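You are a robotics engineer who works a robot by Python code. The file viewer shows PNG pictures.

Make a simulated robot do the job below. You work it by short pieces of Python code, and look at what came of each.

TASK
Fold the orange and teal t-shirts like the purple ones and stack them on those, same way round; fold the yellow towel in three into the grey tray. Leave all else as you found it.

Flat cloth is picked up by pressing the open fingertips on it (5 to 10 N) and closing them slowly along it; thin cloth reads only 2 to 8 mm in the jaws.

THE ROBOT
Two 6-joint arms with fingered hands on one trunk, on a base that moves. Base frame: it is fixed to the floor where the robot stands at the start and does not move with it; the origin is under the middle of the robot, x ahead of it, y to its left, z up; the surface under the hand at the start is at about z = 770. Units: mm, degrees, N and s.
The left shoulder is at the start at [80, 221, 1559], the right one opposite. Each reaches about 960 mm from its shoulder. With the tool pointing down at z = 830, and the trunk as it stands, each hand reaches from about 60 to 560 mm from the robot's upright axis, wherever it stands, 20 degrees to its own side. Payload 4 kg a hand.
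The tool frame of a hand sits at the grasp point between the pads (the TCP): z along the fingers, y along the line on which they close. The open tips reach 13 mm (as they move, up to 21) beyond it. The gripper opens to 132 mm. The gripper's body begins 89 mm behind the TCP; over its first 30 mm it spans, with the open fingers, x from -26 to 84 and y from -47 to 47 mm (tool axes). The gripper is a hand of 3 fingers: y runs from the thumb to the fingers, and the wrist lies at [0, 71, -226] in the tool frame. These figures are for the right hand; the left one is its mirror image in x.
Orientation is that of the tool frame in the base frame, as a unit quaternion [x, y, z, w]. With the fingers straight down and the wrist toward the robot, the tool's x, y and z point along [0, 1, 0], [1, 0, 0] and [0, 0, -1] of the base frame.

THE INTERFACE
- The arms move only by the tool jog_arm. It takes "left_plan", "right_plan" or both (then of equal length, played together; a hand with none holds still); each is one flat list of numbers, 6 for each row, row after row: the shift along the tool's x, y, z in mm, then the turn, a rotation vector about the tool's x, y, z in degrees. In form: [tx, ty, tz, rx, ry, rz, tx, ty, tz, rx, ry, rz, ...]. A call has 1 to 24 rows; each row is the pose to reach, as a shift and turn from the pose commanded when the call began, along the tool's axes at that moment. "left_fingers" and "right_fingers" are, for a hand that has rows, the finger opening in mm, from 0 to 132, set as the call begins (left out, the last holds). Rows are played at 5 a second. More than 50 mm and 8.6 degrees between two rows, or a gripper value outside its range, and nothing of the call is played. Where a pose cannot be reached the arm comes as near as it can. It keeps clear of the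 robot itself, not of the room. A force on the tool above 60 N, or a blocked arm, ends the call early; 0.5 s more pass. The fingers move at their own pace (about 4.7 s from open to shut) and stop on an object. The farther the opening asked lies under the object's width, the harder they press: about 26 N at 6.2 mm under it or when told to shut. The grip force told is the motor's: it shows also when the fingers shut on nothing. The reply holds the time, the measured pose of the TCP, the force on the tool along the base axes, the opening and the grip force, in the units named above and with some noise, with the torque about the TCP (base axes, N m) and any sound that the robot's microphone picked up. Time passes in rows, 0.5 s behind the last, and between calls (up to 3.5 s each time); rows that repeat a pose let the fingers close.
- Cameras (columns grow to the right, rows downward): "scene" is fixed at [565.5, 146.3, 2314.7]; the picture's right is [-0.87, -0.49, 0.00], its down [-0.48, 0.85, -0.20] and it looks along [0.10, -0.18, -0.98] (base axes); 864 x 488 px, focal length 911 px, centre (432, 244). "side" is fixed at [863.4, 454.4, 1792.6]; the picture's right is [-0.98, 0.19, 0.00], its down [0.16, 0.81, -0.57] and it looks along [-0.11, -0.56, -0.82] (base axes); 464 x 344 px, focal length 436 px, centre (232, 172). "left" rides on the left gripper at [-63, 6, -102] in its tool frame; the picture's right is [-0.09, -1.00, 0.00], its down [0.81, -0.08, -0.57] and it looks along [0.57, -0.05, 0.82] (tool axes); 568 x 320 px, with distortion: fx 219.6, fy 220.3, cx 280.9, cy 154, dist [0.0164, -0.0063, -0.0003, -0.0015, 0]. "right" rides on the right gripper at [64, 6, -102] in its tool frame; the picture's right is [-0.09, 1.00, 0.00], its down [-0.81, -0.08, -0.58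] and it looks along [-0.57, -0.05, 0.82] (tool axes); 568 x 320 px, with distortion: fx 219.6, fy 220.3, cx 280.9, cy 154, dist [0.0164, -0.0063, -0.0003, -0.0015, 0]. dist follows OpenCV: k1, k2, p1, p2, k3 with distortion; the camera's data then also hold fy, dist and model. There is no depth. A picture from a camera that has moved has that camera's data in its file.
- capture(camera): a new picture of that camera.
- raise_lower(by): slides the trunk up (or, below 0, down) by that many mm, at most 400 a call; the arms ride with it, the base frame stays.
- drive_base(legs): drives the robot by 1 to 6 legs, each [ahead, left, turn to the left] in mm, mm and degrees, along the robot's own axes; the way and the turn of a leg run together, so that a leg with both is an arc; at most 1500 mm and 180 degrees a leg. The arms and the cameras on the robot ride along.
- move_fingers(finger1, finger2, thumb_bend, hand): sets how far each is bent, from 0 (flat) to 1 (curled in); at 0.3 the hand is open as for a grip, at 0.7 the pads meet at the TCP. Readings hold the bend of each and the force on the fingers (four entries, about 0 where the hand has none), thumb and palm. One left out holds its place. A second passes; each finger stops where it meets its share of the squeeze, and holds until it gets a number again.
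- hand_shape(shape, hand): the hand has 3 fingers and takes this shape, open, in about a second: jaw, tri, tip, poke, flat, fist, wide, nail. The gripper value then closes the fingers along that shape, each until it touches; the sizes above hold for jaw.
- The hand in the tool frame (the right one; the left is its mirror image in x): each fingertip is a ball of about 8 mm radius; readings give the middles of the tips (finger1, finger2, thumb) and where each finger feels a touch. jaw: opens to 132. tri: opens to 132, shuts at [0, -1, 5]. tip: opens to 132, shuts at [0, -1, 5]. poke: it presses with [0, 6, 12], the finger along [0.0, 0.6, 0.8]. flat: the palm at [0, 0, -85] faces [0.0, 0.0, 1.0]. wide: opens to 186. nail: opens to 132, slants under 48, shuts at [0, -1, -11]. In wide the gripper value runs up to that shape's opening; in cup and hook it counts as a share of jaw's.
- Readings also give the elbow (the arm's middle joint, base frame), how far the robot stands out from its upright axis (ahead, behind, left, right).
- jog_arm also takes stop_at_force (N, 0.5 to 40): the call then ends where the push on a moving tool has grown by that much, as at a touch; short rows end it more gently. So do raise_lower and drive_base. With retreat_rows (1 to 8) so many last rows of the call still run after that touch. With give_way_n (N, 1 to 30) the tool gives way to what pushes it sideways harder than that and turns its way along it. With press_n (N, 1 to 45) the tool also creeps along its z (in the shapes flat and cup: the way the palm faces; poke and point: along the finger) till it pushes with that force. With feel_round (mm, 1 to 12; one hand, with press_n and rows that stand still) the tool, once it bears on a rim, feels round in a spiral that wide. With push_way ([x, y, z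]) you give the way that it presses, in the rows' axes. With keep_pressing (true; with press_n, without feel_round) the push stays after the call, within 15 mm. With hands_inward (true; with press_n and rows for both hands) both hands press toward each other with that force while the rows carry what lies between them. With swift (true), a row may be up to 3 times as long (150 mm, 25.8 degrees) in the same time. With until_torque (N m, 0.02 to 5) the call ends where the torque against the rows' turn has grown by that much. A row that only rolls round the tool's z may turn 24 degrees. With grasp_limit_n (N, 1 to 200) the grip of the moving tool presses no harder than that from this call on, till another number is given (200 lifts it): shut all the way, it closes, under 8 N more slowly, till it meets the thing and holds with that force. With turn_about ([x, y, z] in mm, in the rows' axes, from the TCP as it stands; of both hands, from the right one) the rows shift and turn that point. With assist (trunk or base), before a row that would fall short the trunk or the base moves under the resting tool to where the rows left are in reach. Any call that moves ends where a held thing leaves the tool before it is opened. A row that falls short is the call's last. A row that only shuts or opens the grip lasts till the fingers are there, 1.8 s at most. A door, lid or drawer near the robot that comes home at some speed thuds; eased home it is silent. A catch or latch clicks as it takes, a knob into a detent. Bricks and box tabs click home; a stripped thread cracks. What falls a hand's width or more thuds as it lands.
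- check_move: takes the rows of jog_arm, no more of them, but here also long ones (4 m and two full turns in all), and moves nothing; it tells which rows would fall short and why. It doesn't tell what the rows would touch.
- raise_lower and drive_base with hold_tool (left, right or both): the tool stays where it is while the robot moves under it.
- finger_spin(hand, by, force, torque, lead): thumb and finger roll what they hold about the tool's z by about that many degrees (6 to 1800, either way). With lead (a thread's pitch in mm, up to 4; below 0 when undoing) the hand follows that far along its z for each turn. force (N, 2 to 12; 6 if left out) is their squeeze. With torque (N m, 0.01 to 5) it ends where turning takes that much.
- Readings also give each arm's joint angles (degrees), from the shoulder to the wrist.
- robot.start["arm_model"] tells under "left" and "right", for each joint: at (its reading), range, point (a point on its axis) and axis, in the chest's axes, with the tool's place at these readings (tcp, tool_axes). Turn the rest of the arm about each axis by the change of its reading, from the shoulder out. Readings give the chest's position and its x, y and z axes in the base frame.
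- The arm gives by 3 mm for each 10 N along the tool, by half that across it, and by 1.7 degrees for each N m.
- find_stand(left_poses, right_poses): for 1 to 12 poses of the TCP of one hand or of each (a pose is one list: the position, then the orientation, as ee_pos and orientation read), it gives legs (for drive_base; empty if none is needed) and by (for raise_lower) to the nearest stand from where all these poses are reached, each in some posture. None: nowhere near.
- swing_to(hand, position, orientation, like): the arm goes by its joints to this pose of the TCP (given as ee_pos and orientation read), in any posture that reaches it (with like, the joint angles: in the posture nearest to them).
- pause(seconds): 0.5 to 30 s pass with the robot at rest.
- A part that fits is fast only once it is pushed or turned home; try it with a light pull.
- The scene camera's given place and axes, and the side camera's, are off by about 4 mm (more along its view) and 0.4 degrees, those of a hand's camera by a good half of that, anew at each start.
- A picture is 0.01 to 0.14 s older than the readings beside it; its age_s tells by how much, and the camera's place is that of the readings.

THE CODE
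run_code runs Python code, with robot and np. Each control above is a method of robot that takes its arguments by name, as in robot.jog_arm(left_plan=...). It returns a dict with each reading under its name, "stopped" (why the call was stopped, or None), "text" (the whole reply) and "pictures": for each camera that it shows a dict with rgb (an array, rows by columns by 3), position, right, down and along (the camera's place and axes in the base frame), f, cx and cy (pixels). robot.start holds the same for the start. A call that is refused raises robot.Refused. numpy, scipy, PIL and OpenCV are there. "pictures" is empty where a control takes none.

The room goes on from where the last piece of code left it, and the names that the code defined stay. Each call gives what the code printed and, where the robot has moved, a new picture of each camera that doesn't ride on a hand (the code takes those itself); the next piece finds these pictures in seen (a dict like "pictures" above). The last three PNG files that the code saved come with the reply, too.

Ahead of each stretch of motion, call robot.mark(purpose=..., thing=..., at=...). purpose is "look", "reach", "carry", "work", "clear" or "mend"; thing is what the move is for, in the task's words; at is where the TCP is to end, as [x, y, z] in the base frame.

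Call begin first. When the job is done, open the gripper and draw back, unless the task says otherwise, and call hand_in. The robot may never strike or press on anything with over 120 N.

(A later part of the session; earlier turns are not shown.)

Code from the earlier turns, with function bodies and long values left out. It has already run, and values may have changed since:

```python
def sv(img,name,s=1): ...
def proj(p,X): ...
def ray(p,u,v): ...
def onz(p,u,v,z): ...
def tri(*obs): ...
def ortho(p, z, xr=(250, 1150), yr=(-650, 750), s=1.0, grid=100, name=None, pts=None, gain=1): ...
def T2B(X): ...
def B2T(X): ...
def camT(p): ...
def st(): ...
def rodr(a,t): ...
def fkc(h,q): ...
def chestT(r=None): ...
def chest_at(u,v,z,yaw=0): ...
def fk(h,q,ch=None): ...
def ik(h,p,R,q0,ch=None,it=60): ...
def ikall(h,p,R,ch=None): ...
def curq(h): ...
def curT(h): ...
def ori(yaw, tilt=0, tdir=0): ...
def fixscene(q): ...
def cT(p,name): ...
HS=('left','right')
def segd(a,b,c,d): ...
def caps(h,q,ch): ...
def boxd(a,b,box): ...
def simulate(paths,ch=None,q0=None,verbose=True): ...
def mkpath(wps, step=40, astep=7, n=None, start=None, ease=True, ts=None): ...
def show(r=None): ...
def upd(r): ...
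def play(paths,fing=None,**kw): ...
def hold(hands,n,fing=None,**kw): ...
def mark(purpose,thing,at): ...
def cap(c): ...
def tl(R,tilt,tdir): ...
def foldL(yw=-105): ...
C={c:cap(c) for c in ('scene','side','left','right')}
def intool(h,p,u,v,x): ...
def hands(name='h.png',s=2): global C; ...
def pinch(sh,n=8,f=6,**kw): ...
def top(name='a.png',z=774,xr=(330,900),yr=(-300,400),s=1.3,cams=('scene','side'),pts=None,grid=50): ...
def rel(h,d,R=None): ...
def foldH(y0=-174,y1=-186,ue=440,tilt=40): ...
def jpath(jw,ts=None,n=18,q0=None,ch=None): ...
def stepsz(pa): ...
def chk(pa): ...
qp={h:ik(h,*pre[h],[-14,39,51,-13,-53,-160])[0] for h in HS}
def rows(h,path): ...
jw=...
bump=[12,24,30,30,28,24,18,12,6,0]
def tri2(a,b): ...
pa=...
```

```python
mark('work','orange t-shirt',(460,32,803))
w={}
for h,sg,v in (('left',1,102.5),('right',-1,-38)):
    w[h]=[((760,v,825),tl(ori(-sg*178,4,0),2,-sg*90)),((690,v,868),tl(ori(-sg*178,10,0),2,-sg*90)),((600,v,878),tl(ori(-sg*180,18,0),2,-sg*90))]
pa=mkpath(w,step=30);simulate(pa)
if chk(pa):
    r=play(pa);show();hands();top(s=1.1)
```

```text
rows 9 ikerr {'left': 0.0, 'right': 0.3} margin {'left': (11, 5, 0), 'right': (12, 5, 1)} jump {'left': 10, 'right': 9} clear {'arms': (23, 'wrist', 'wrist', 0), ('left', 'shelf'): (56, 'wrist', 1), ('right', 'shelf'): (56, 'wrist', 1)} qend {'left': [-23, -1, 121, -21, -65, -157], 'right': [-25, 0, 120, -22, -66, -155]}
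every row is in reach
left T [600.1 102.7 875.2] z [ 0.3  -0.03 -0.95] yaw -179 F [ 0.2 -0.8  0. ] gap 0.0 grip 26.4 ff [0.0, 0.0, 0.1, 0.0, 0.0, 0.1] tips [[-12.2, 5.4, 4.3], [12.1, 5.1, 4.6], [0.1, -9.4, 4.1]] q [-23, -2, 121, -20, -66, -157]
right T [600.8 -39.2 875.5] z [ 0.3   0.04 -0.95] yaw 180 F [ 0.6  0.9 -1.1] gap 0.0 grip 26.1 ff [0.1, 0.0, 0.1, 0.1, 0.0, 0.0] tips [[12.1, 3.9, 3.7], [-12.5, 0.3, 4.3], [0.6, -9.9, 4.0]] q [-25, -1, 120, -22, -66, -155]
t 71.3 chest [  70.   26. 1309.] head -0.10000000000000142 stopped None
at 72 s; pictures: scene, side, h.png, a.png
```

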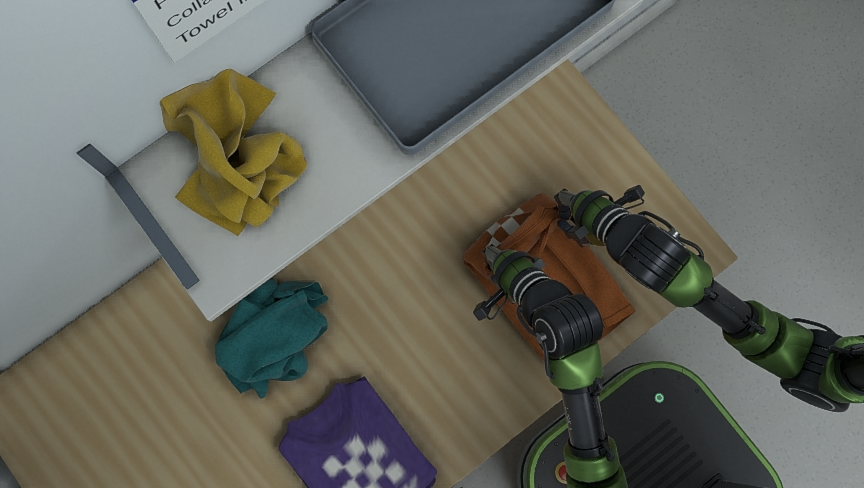

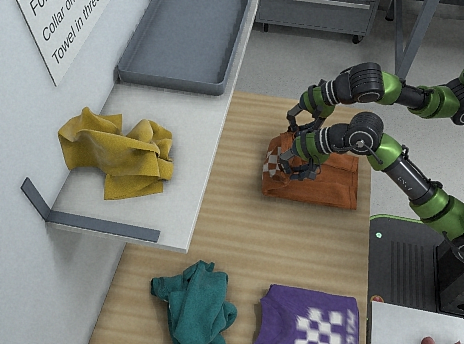

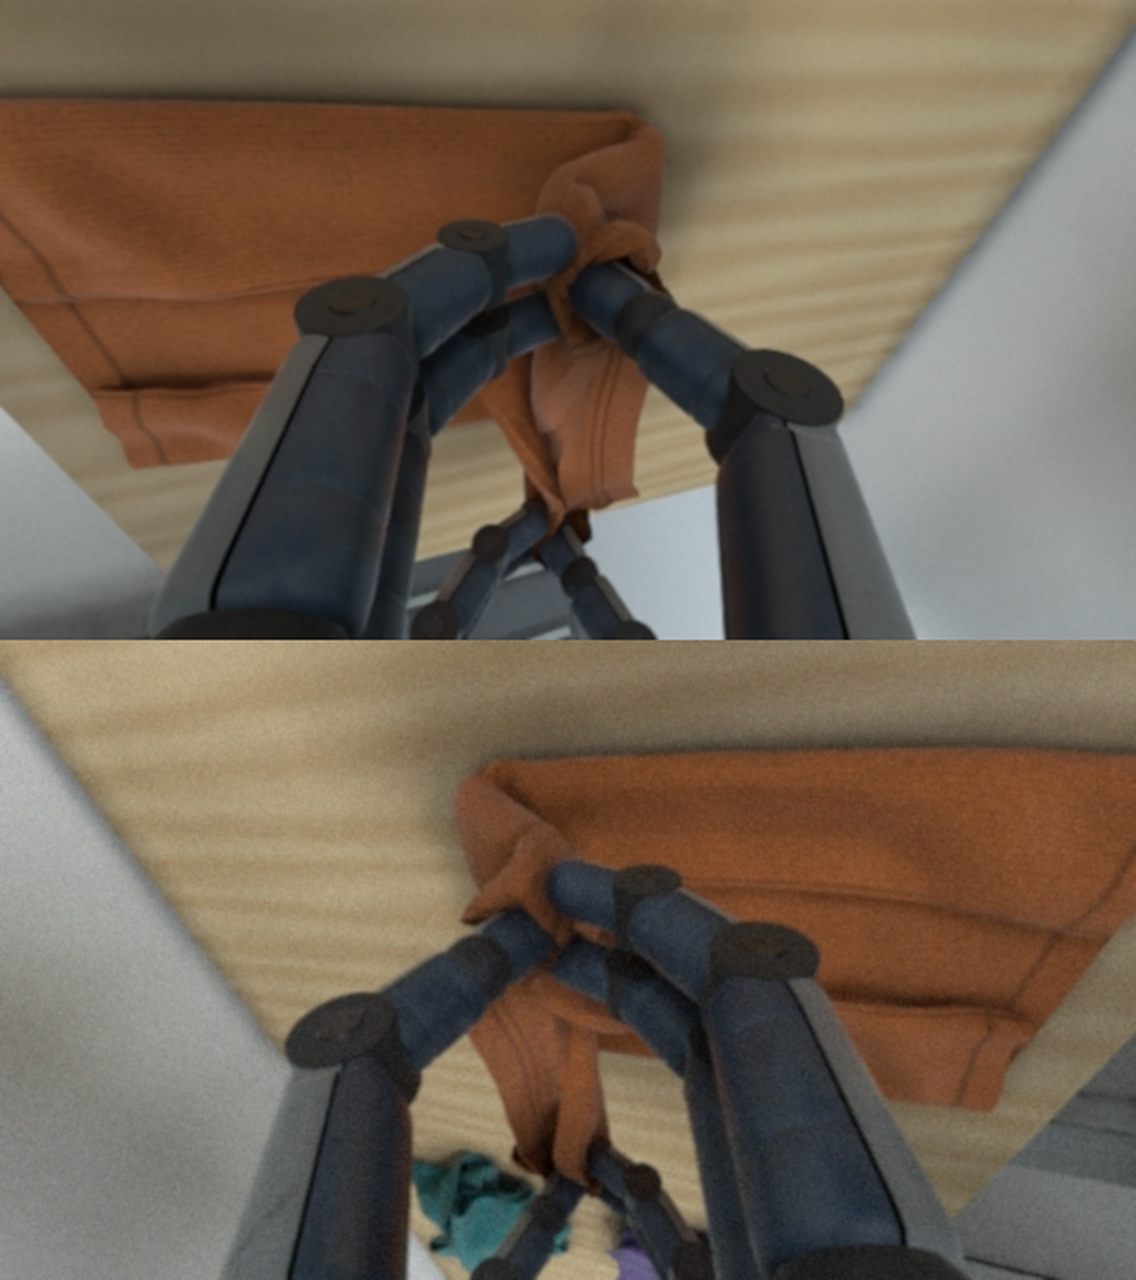

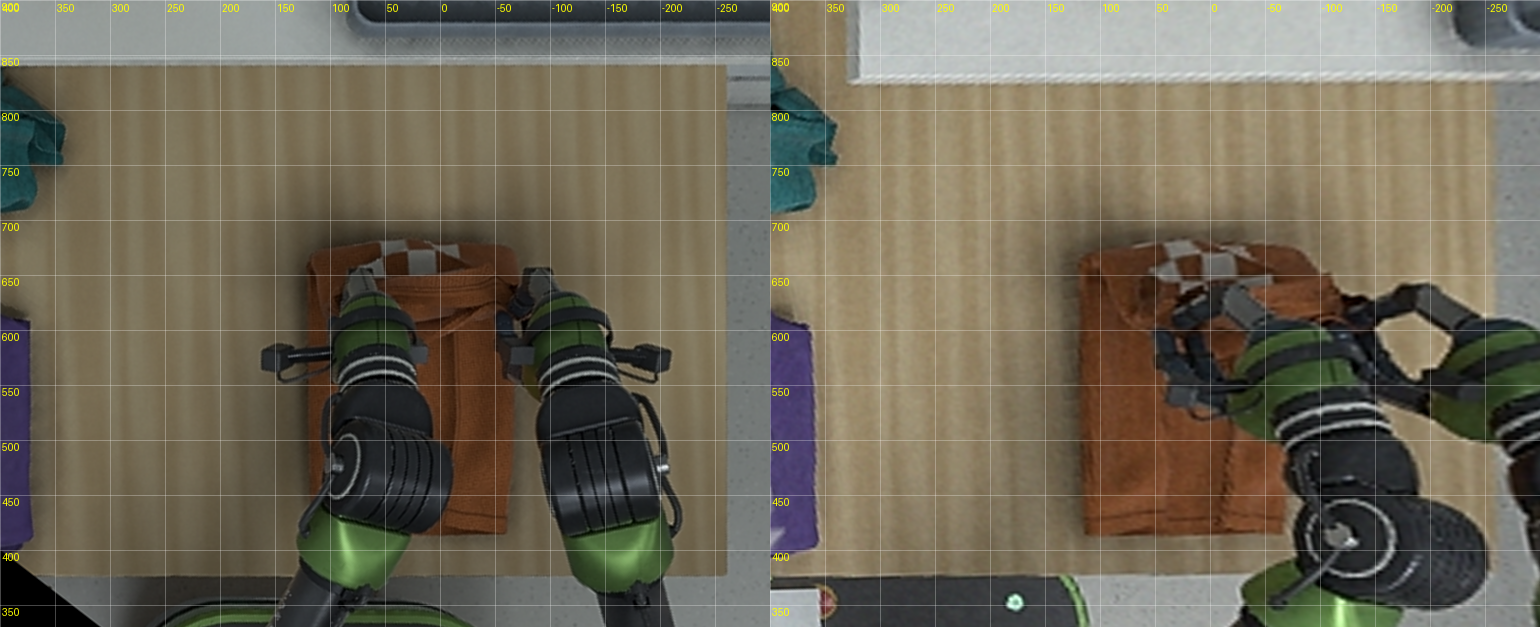

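```python
w={}
for h,sg,v in (('left',1,102),('right',-1,-39)):
    w[h]=[((525,v,856),tl(ori(-sg*181,26,0),2,-sg*90)),((480,v,824),tl(ori(-sg*182,32,0),2,-sg*90)),((464,v,804),tl(ori(-sg*182,35,0),2,-sg*90))]
pa=mkpath(w,step=28);simulate(pa)
if chk(pa):
    r=play(pa);show();hands();top(s=1.6,xr=(330,750),yr=(-200,250))
```

```text
rows 8 ikerr {'left': 0.2, 'right': 0.2} margin {'left': (16, 5, 0), 'right': (18, 5, 0)} jump {'left': 10, 'right': 10} clear {'arms': (31, 'wrist', 'wrist', 1)} qend {'left': [-46, -30, 123, -66, -48, -108], 'right': [-49, -28, 122, -66, -50, -108]}
every row is in reach
left T [464.4 103.3 803.4] z [ 0.58 -0.03 -0.82] yaw 179 F [ 0.5 -0.8  0.3] gap 0.0 grip 26.4 ff [0.0, 0.0, 0.1, 0.0, 0.1, 0.0] tips [[-12.2, 5.4, 4.3], [12.2, 4.1, 5.2], [0.1, -9.4, 4.1]] q [-46, -30, 124, -67, -48, -108]
right T [462.9 -38.5 804.4] z [ 0.57  0.03 -0.82] yaw -179 F [ 0.5  0.9 -2.2] gap 0.0 grip 26.3 ff [0.0, 0.1, 0.1, 0.0, 0.0, 0.1] tips [[12.1, 3.9, 3.7], [-12.5, 0.3, 4.3], [0.6, -9.9, 4.0]] q [-50, -29, 123, -67, -51, -107]
t 74.4 chest [  68.   26. 1309.] head -0.10000000000000142 stopped None
at 74 s; pictures: scene, side, h.png, a.png
```

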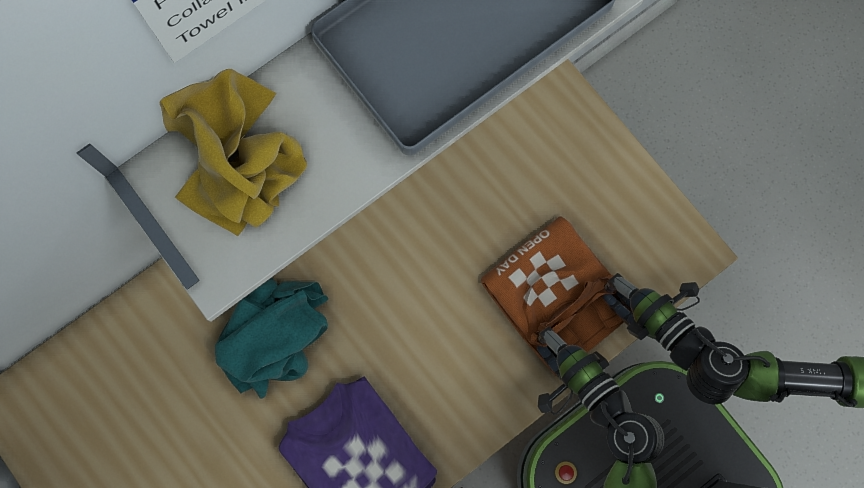

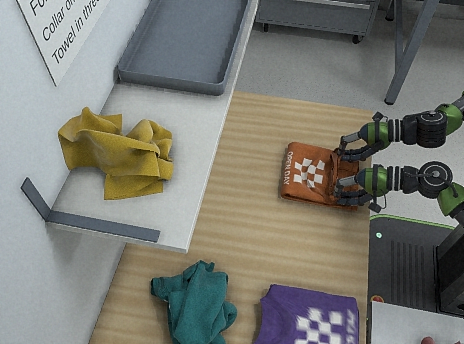

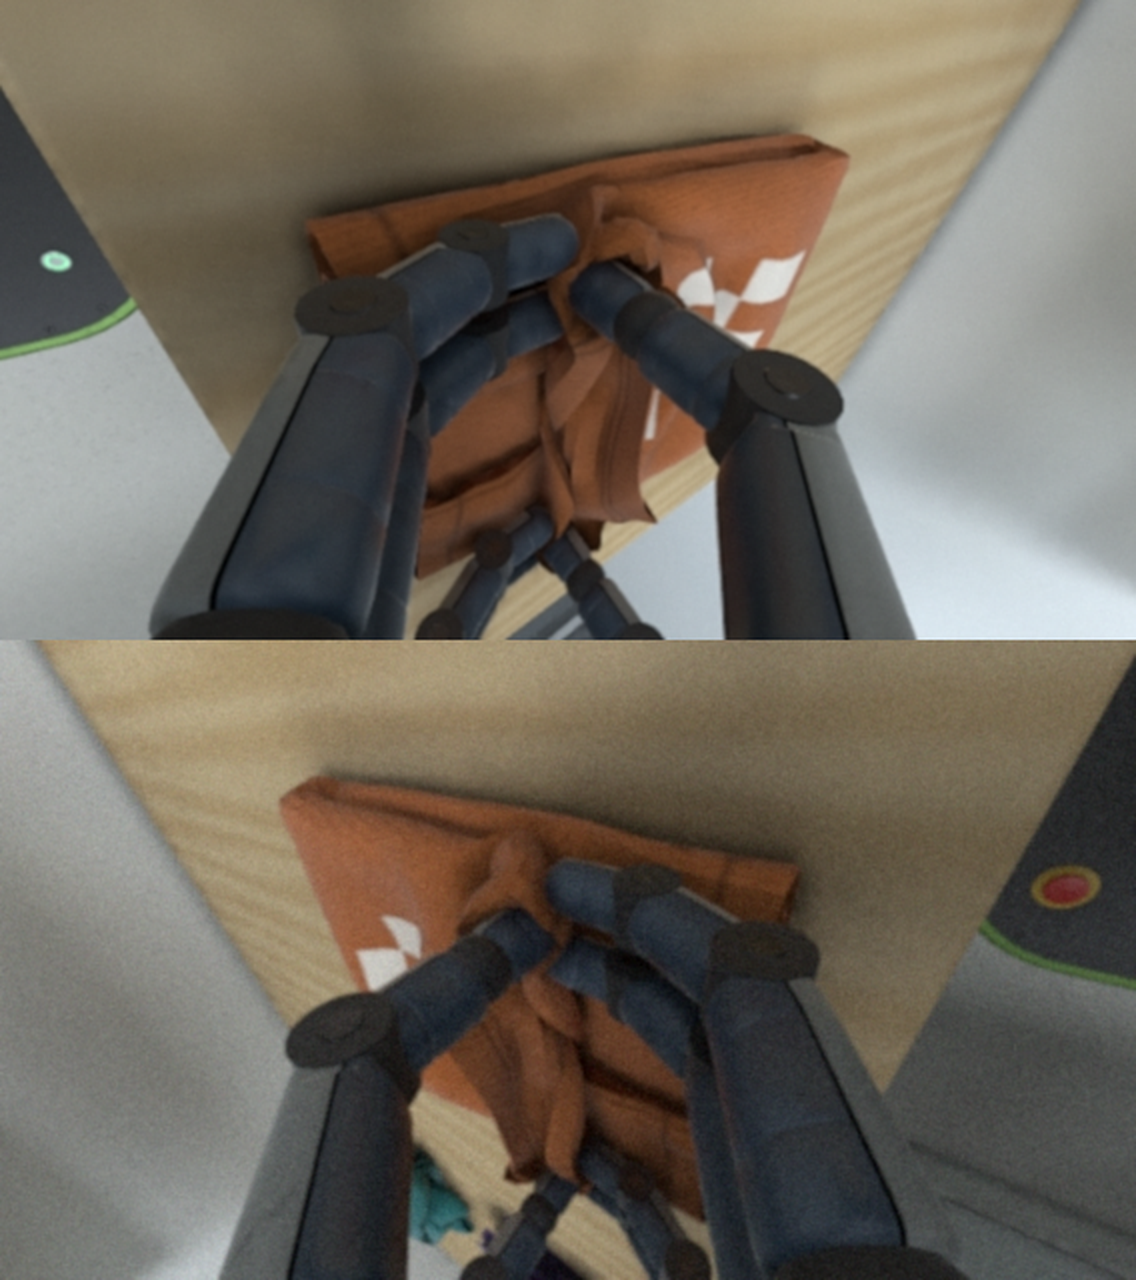

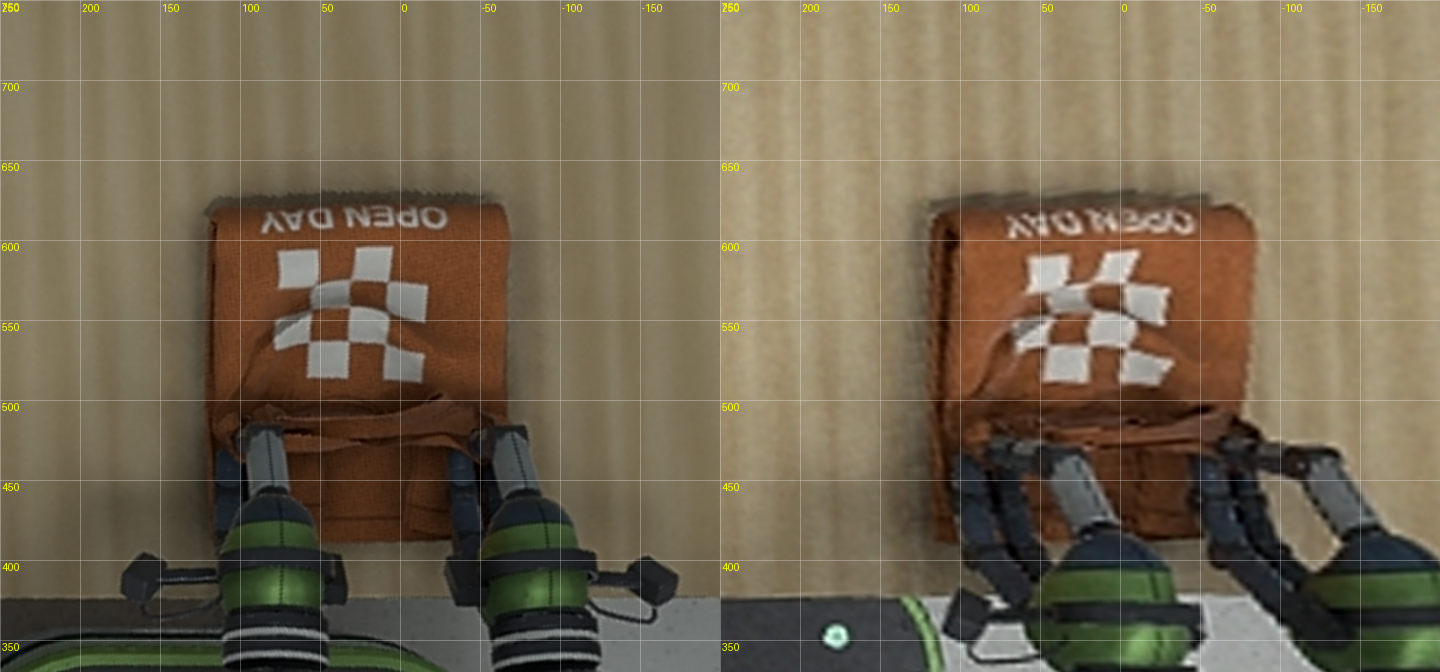

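```python
mark('clear','orange t-shirt',(455,32,816))
r=play(mkpath({h:[rel(h,(-6,0,0))] for h in HS},n=1))
pa=mkpath({h:[rel(h,(-3,0,12))] for h in HS},n=5,ease=False)
r=play(pa,fing={'left':50,'right':50});show();hands();top(s=1.6,xr=(330,750),yr=(-200,250))
```

```text
left T [454.9 102.9 814.9] z [ 0.58 -0.03 -0.82] yaw 179 F [ 0.3 -0.4 -0.1] gap 50.2 grip 0.0 ff [0.0, 0.0, 0.1, 0.0, 0.0, 0.1] tips [[-11.6, 33.4, 5.1], [12.1, 32.2, 5.8], [-0.3, -34.1, 4.0]] q [-49, -32, 126, -66, -50, -108]
right T [454.3 -38.4 816.5] z [ 0.57  0.03 -0.82] yaw -179 F [ 0.3  0.4 -2.5] gap 51.0 grip 0.1 ff [0.0, 0.0, 0.1, 0.0, 0.0, 0.0] tips [[11.7, 32.6, 5.2], [-12.4, 33.6, 4.4], [-0.1, -34.4, 3.8]] q [-52, -30, 125, -66, -53, -108]
t 77.2 chest [  68.   26. 1309.] head -0.10000000000000142 stopped None
at 77 s; pictures: scene, side, h.png, a.png
```

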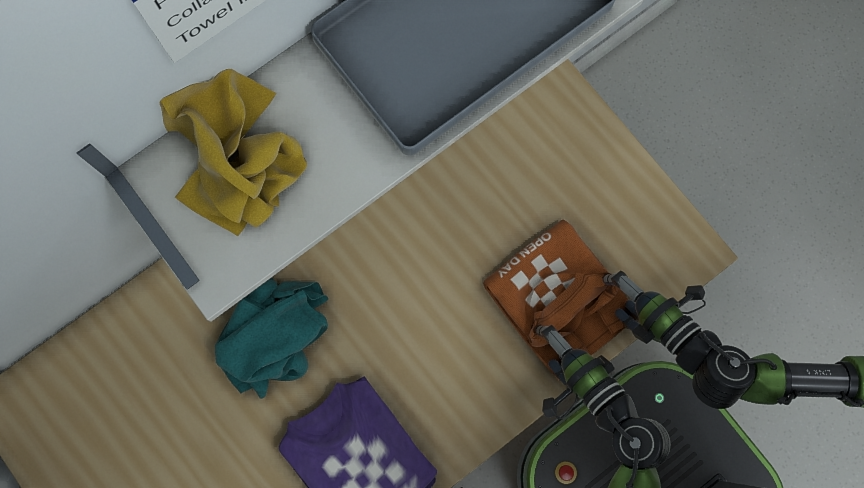

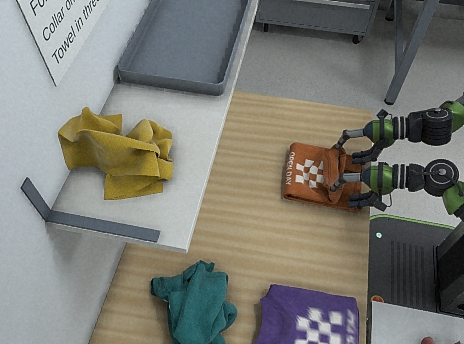

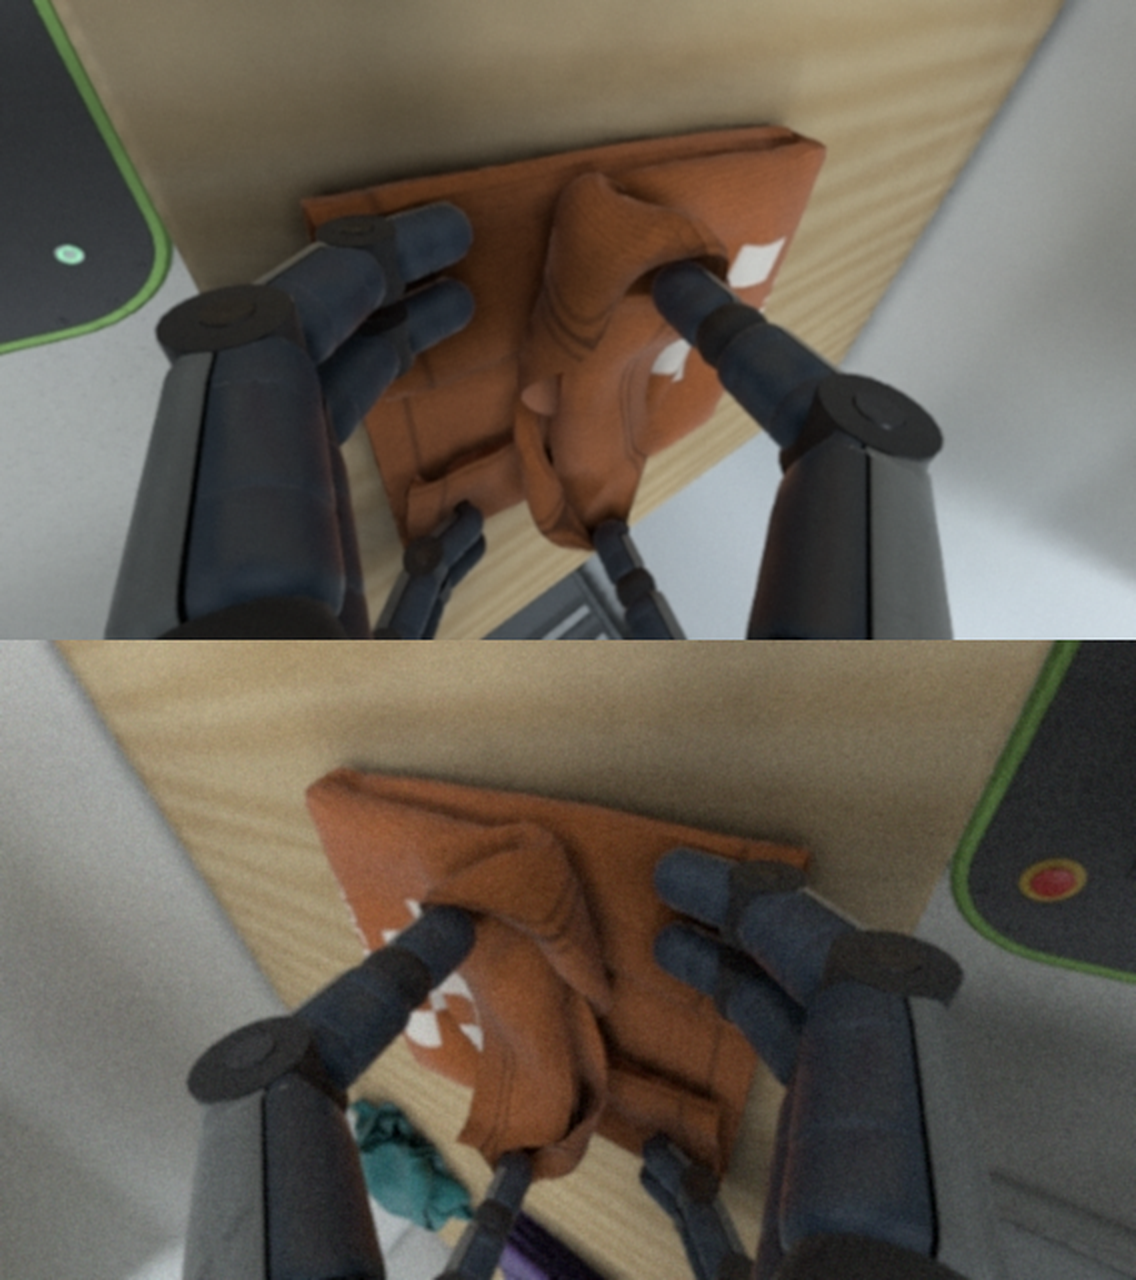

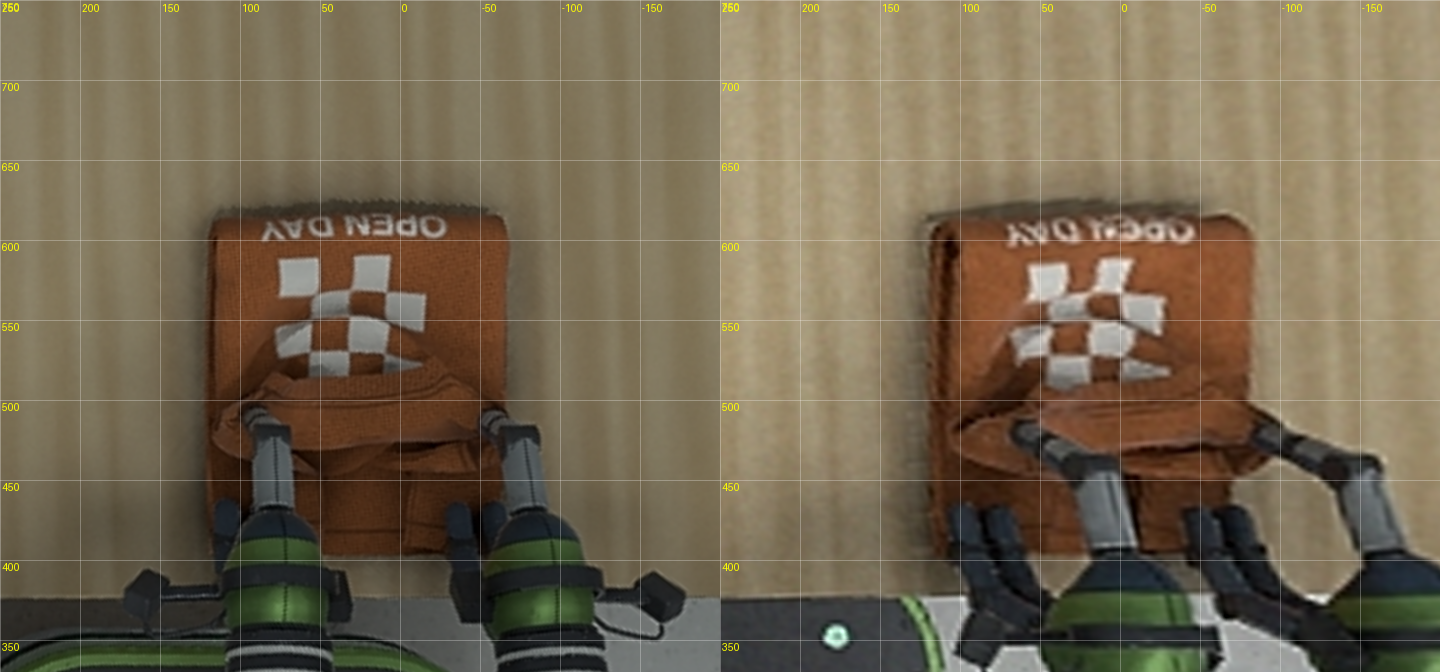

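```python
mark('clear','orange t-shirt',(425,32,870))
w={}
for h,sg,v in (('left',1,102),('right',-1,-39)):
    w[h]=[((435,v+sg*2,832),tl(ori(-sg*181,30,0),2,-sg*90)),((425,v+sg*22,868),tl(ori(-sg*176,20,0),2,-sg*90))]
pa=mkpath(w,step=18);simulate(pa)
if chk(pa):
    r=play(pa);show();hands();top(s=1.6,xr=(330,750),yr=(-200,250))
```

```text
rows 6 ikerr {'left': 0.0, 'right': 0.0} margin {'left': (6, 2, 5), 'right': (7, 2, 5)} jump {'left': 6, 'right': 6} clear {'arms': (45, 'wrist', 'wrist', 2)} qend {'left': [-41, -29, 141, -40, -67, -132], 'right': [-44, -27, 140, -41, -69, -131]}
every row is in reach
left T [424.8 124.1 867.8] z [ 0.35 -0.03 -0.94] yaw -175 F [ 0.4 -0.2 -0.1] gap 50.2 grip 0.1 ff [0.1, 0.0, 0.0, 0.0, 0.1, 0.1] tips [[-11.6, 33.4, 5.1], [12.1, 32.2, 5.8], [-0.3, -34.1, 4.0]] q [-42, -30, 141, -41, -67, -131]
right T [425.3 -60.5 867.5] z [ 0.34  0.03 -0.94] yaw 175 F [ 0.6  0.5 -2. ] gap 50.8 grip 0.1 ff [0.1, 0.0, 0.1, 0.0, 0.0, 0.0] tips [[11.7, 32.6, 5.2], [-12.4, 33.6, 4.4], [-0.1, -34.4, 3.8]] q [-45, -28, 140, -42, -69, -130]
t 78.9 chest [  68.   26. 1309.] head -0.10000000000000142 stopped None
at 79 s; pictures: scene, side, h.png, a.png
```

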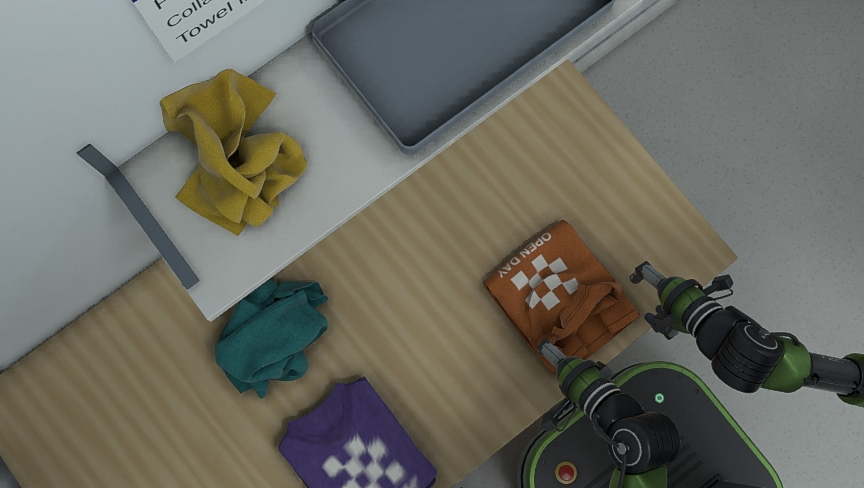

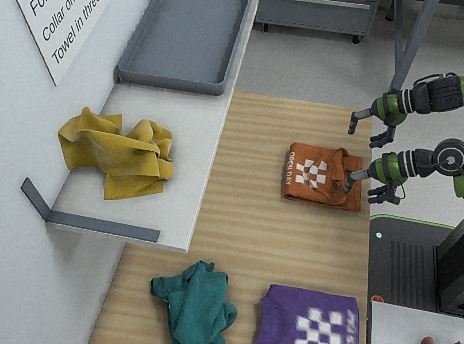

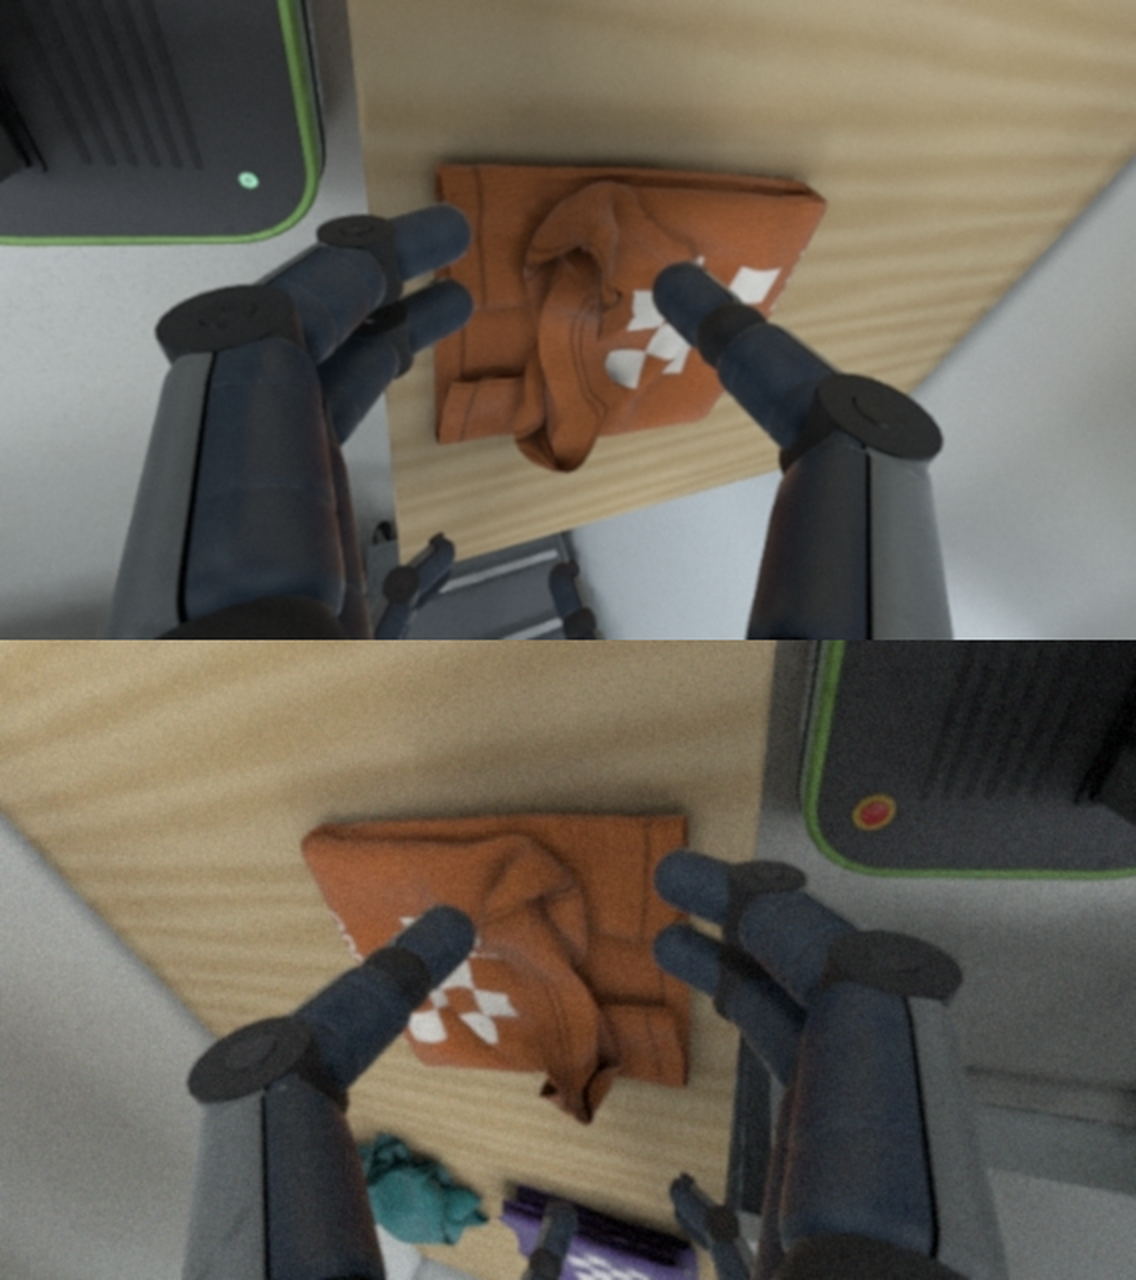

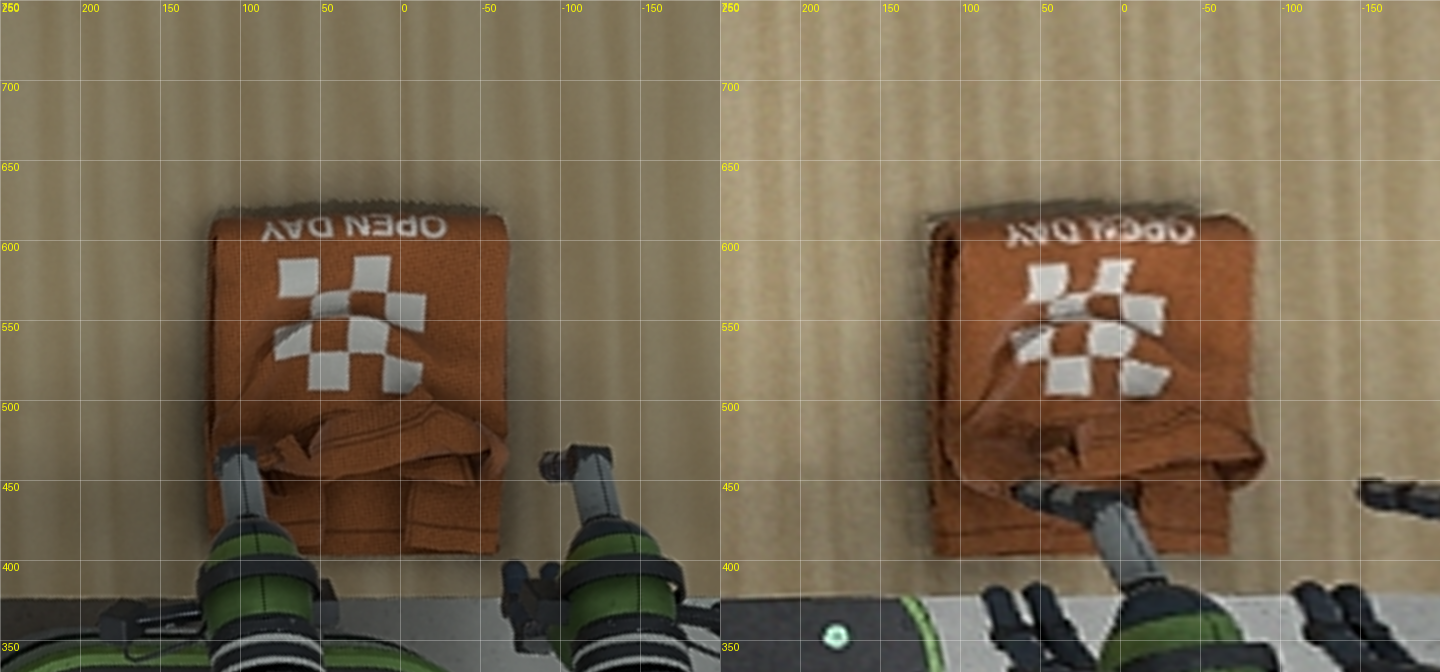

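```python
mark('work','orange t-shirt',(360,30,803))
w={}
for h,sg,v in (('left',1,96),('right',-1,-38)):
    o=lambda t:tl(ori(-sg*180,t,0),4,-sg*90)
    w[h]=[((466,v+sg*6,858),o(8)),((472,v,812),o(0)),((410,v,807),o(0)),((362,v,802),o(0))]
pa=mkpath(w,step=22);simulate(pa)
if chk(pa):
    r=play(pa,fing={'left':88,'right':88});show();hands();top(s=1.6,xr=(330,750),yr=(-200,250))
```

```text
rows 11 ikerr {'left': 0.1, 'right': 0.3} margin {'left': (7, 2, 0), 'right': (8, 2, 0)} jump {'left': 8, 'right': 8} clear {'arms': (40, 'wrist', 'wrist', 4)} qend {'left': [-42, -27, 135, -24, -75, -137], 'right': [-44, -26, 134, -24, -76, -136]}
every row is in reach
left T [362.3  96.2 802.6] z [-0.   -0.07 -1.  ] yaw -180 F [ 0.1  0.4 -0.7] gap 88.4 grip 0.0 ff [0.0, 0.0, 0.0, 0.1, 0.1, 0.0] tips [[-11.9, 51.5, 4.8], [11.7, 51.7, 5.7], [0.3, -53.0, 4.1]] q [-43, -28, 136, -25, -76, -136]
right T [362.1 -38.8 802.4] z [ 0.    0.07 -1.  ] yaw -180 F [-0.2  0.2 -0.2] gap 87.2 grip 0.0 ff [0.1, 0.0, 0.0, 0.0, 0.0, 0.0] tips [[12.0, 52.1, 5.1], [-11.8, 51.8, 4.3], [-0.2, -52.4, 3.8]] q [-44, -27, 135, -25, -76, -135]
t 82.0 chest [  68.   26. 1309.] head -0.10000000000000142 stopped None
at 82 s; pictures: scene, side, h.png, a.png
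```

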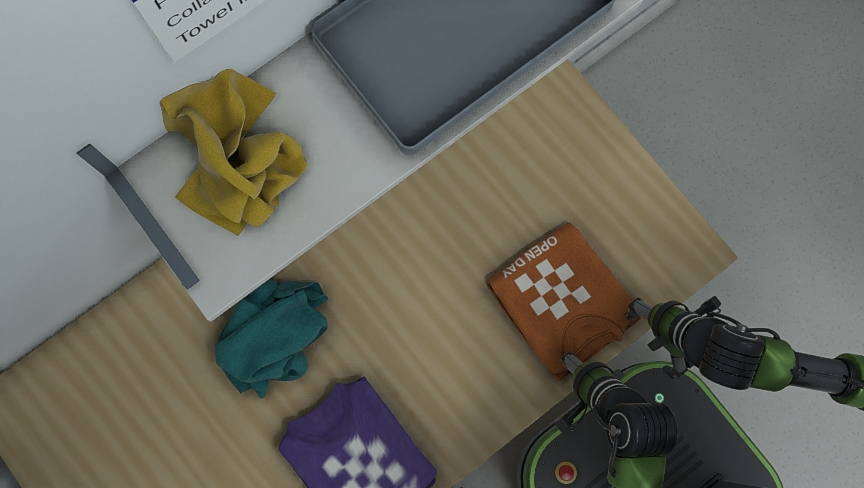

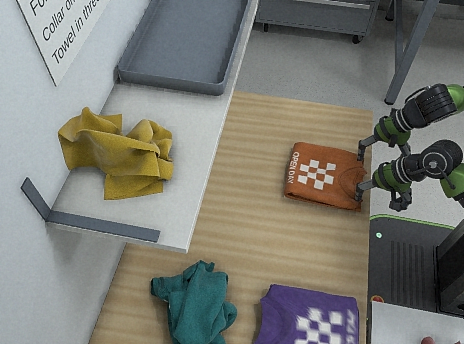

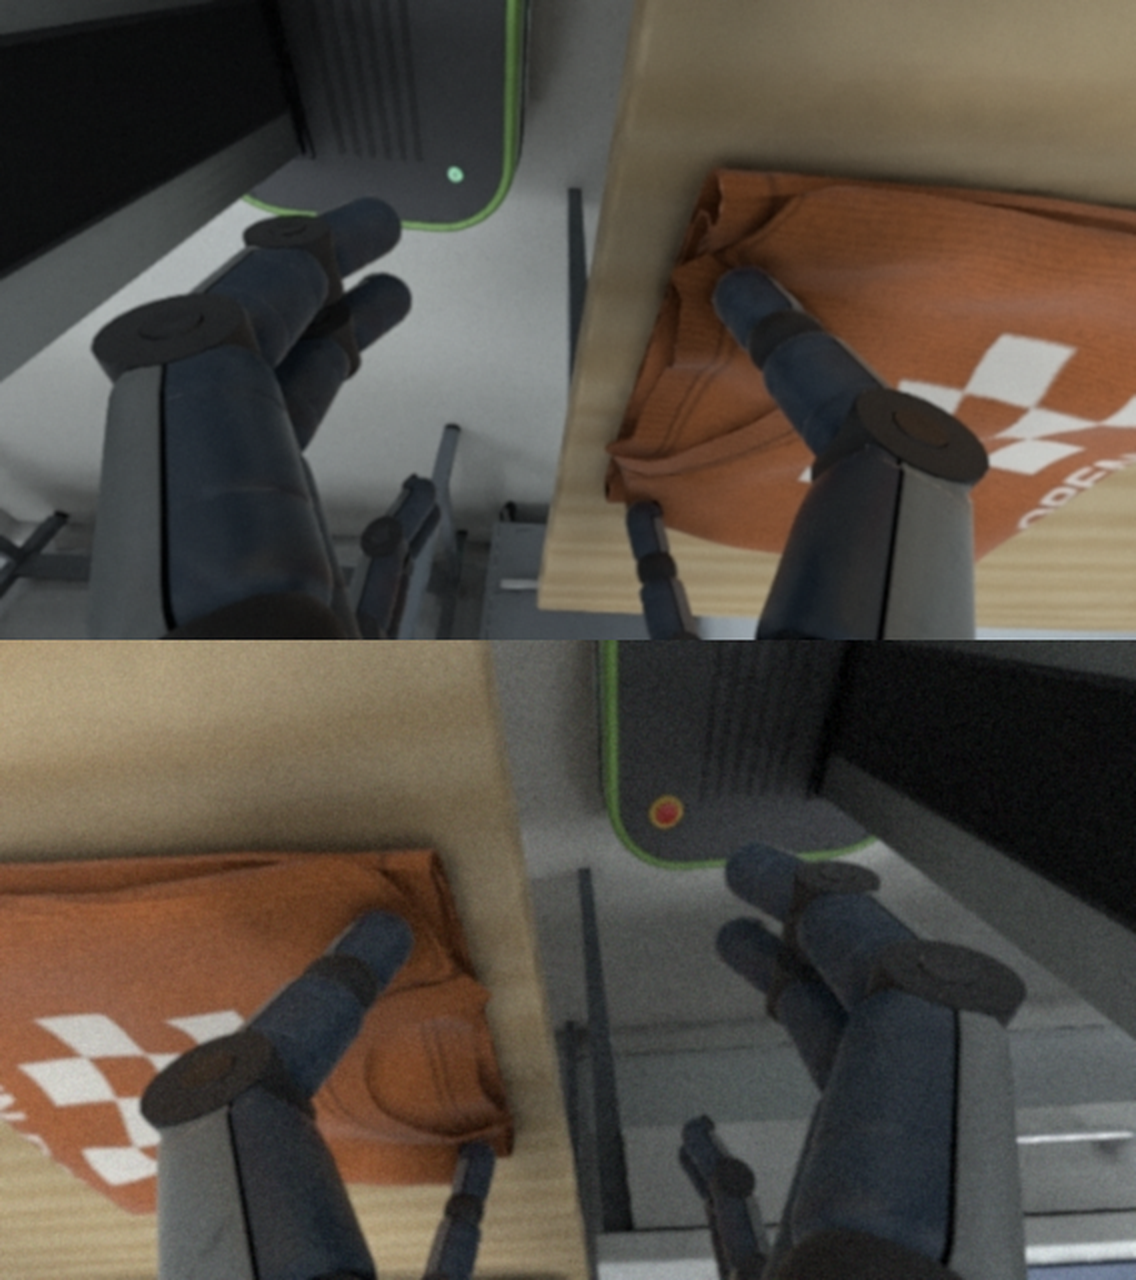

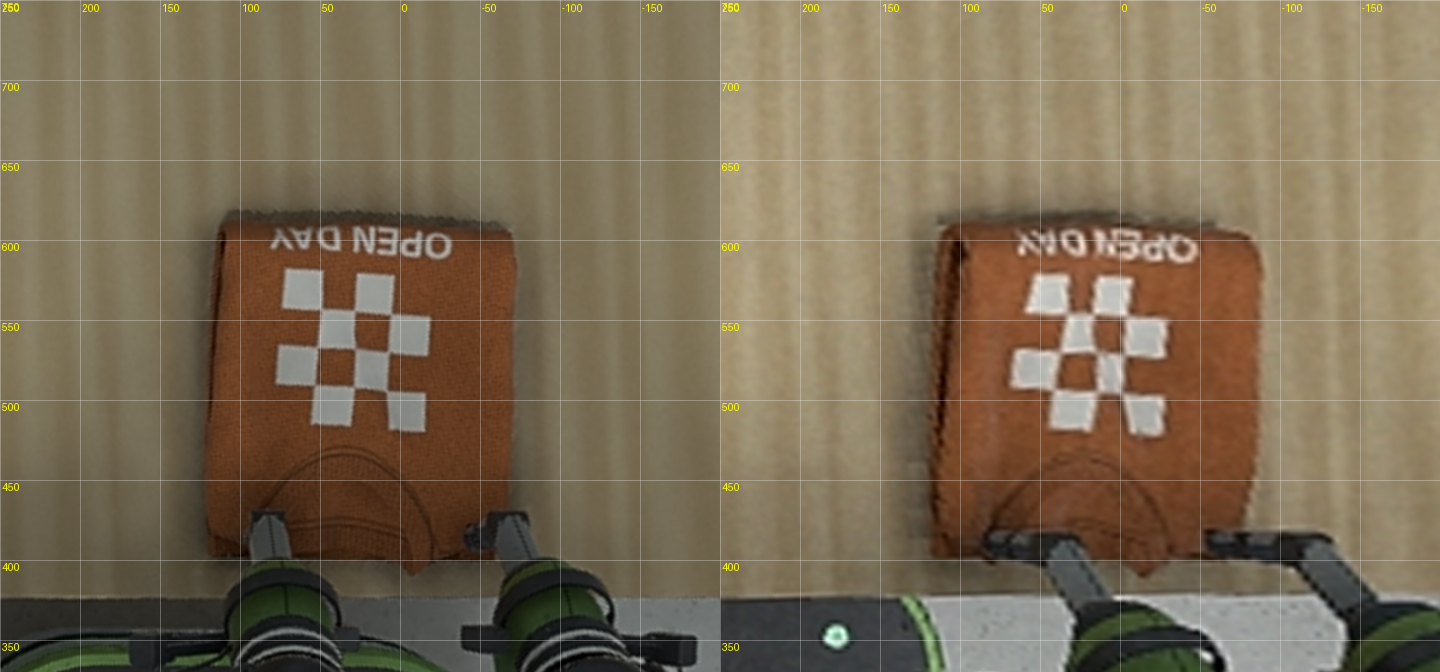

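```python
def spinpath(h,c0,c1,y0,y1,n=24,z=797):
    s=np.linspace(0,1,n+1);out=[]
    for t in s:
        e=min(1,t*1.0);c=np.array(c0)*(1-e)+np.array(c1)*e+np.array([35*np.sin(np.pi*t),0])
        out.append((np.array([c[0],c[1],z]),ori(y0+(y1-y0)*t)))
    return out
for h,y0,y1 in (('left',-175,8),('right',175,-2)):
  for c1 in ((515,100),(515,200)):
    for cz in (1400,1440,1480):
        ch=chest_at(70,26,cz);sp=spinpath(h,(503,25),c1,y0,y1);oh='right' if h=='left' else 'left'
        q0={h:ik(h,*sp[0],curq(h),ch)[0],oh:np.array([20,0,110,0,-70,-100.])}
        print(h,c1,cz,end='');simulate({h:sp},ch,q0)
```

```text
left (515, 100) 1400 rows 25 ikerr {'left': 98.9} margin {'left': (0, 4, 12)} jump {'left': 9} clear {} qend {'left': [-17, 12, 82, 21, -115, 33]}
left (515, 100) 1440 rows 25 ikerr {'left': 52.9} margin {'left': (0, 4, 14)} jump {'left': 8} clear {} qend {'left': [-17, 13, 73, 19, -115, 30]}
left (515, 100) 1480 rows 25 ikerr {'left': 7.2} margin {'left': (0, 4, 19)} jump {'left': 8} clear {} qend {'left': [-17, 15, 63, 18, -115, 27]}
left (515, 200) 1400 rows 25 ikerr {'left': 113.3} margin {'left': (0, 4, 13)} jump {'left': 8} clear {} qend {'left': [-4, 9, 87, 11, -115, 18]}
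left (515, 200) 1440 rows 25 ikerr {'left': 66.7} margin {'left': (0, 4, 15)} jump {'left': 7} clear {} qend {'left': [-5, 10, 78, 10, -115, 16]}
left (515, 200) 1480 rows 25 ikerr {'left': 22.4} margin {'left': (0, 4, 18)} jump {'left': 7} clear {} qend {'left': [-5, 11, 68, 9, -115, 14]}
right (515, 100) 1400 rows 25 ikerr {'right': 59.1} margin {'right': (0, 4, 12)} jump {'right': 8} clear {} qend {'right': [-34, 24, 63, 26, -115, 42]}
right (515, 100) 1440 rows 25 ikerr {'right': 8.8} margin {'right': (0, 4, 16)} jump {'right': 8} clear {} qend {'right': [-34, 26, 54, 24, -112, 38]}
right (515, 100) 1480 rows 25 ikerr {'right': 0.0} margin {'right': (10, 4, 21)} jump {'right': 8} clear {} qend {'right': [-34, 30, 40, 23, -103, 34]}
right (515, 200) 1400 rows 25 ikerr {'right': 11.3} margin {'right': (0, 4, 13)} jump {'right': 8} clear {'arms': (77, 'hand', 'wrist', 18)} qend {'right': [-42, 39, 39, 28, -107, 45]}
right (515, 200) 1440 rows 25 ikerr {'right': 10.1} margin {'right': (0, 2, 17)} jump {'right': 13} clear {'arms': (71, 'fing', 'wrist', 17)} qend {'right': [-42, 47, 15, 26, -93, 38]}
right (515, 200) 1480 rows 25 ikerr {'right': 33.7} margin {'right': (14, 2, 13)} jump {'right': 10} clear {} qend {'right': [-42, 44, 17, 26, -92, 37]}
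at 82 s; pictures: none, as the robot has not moved
```

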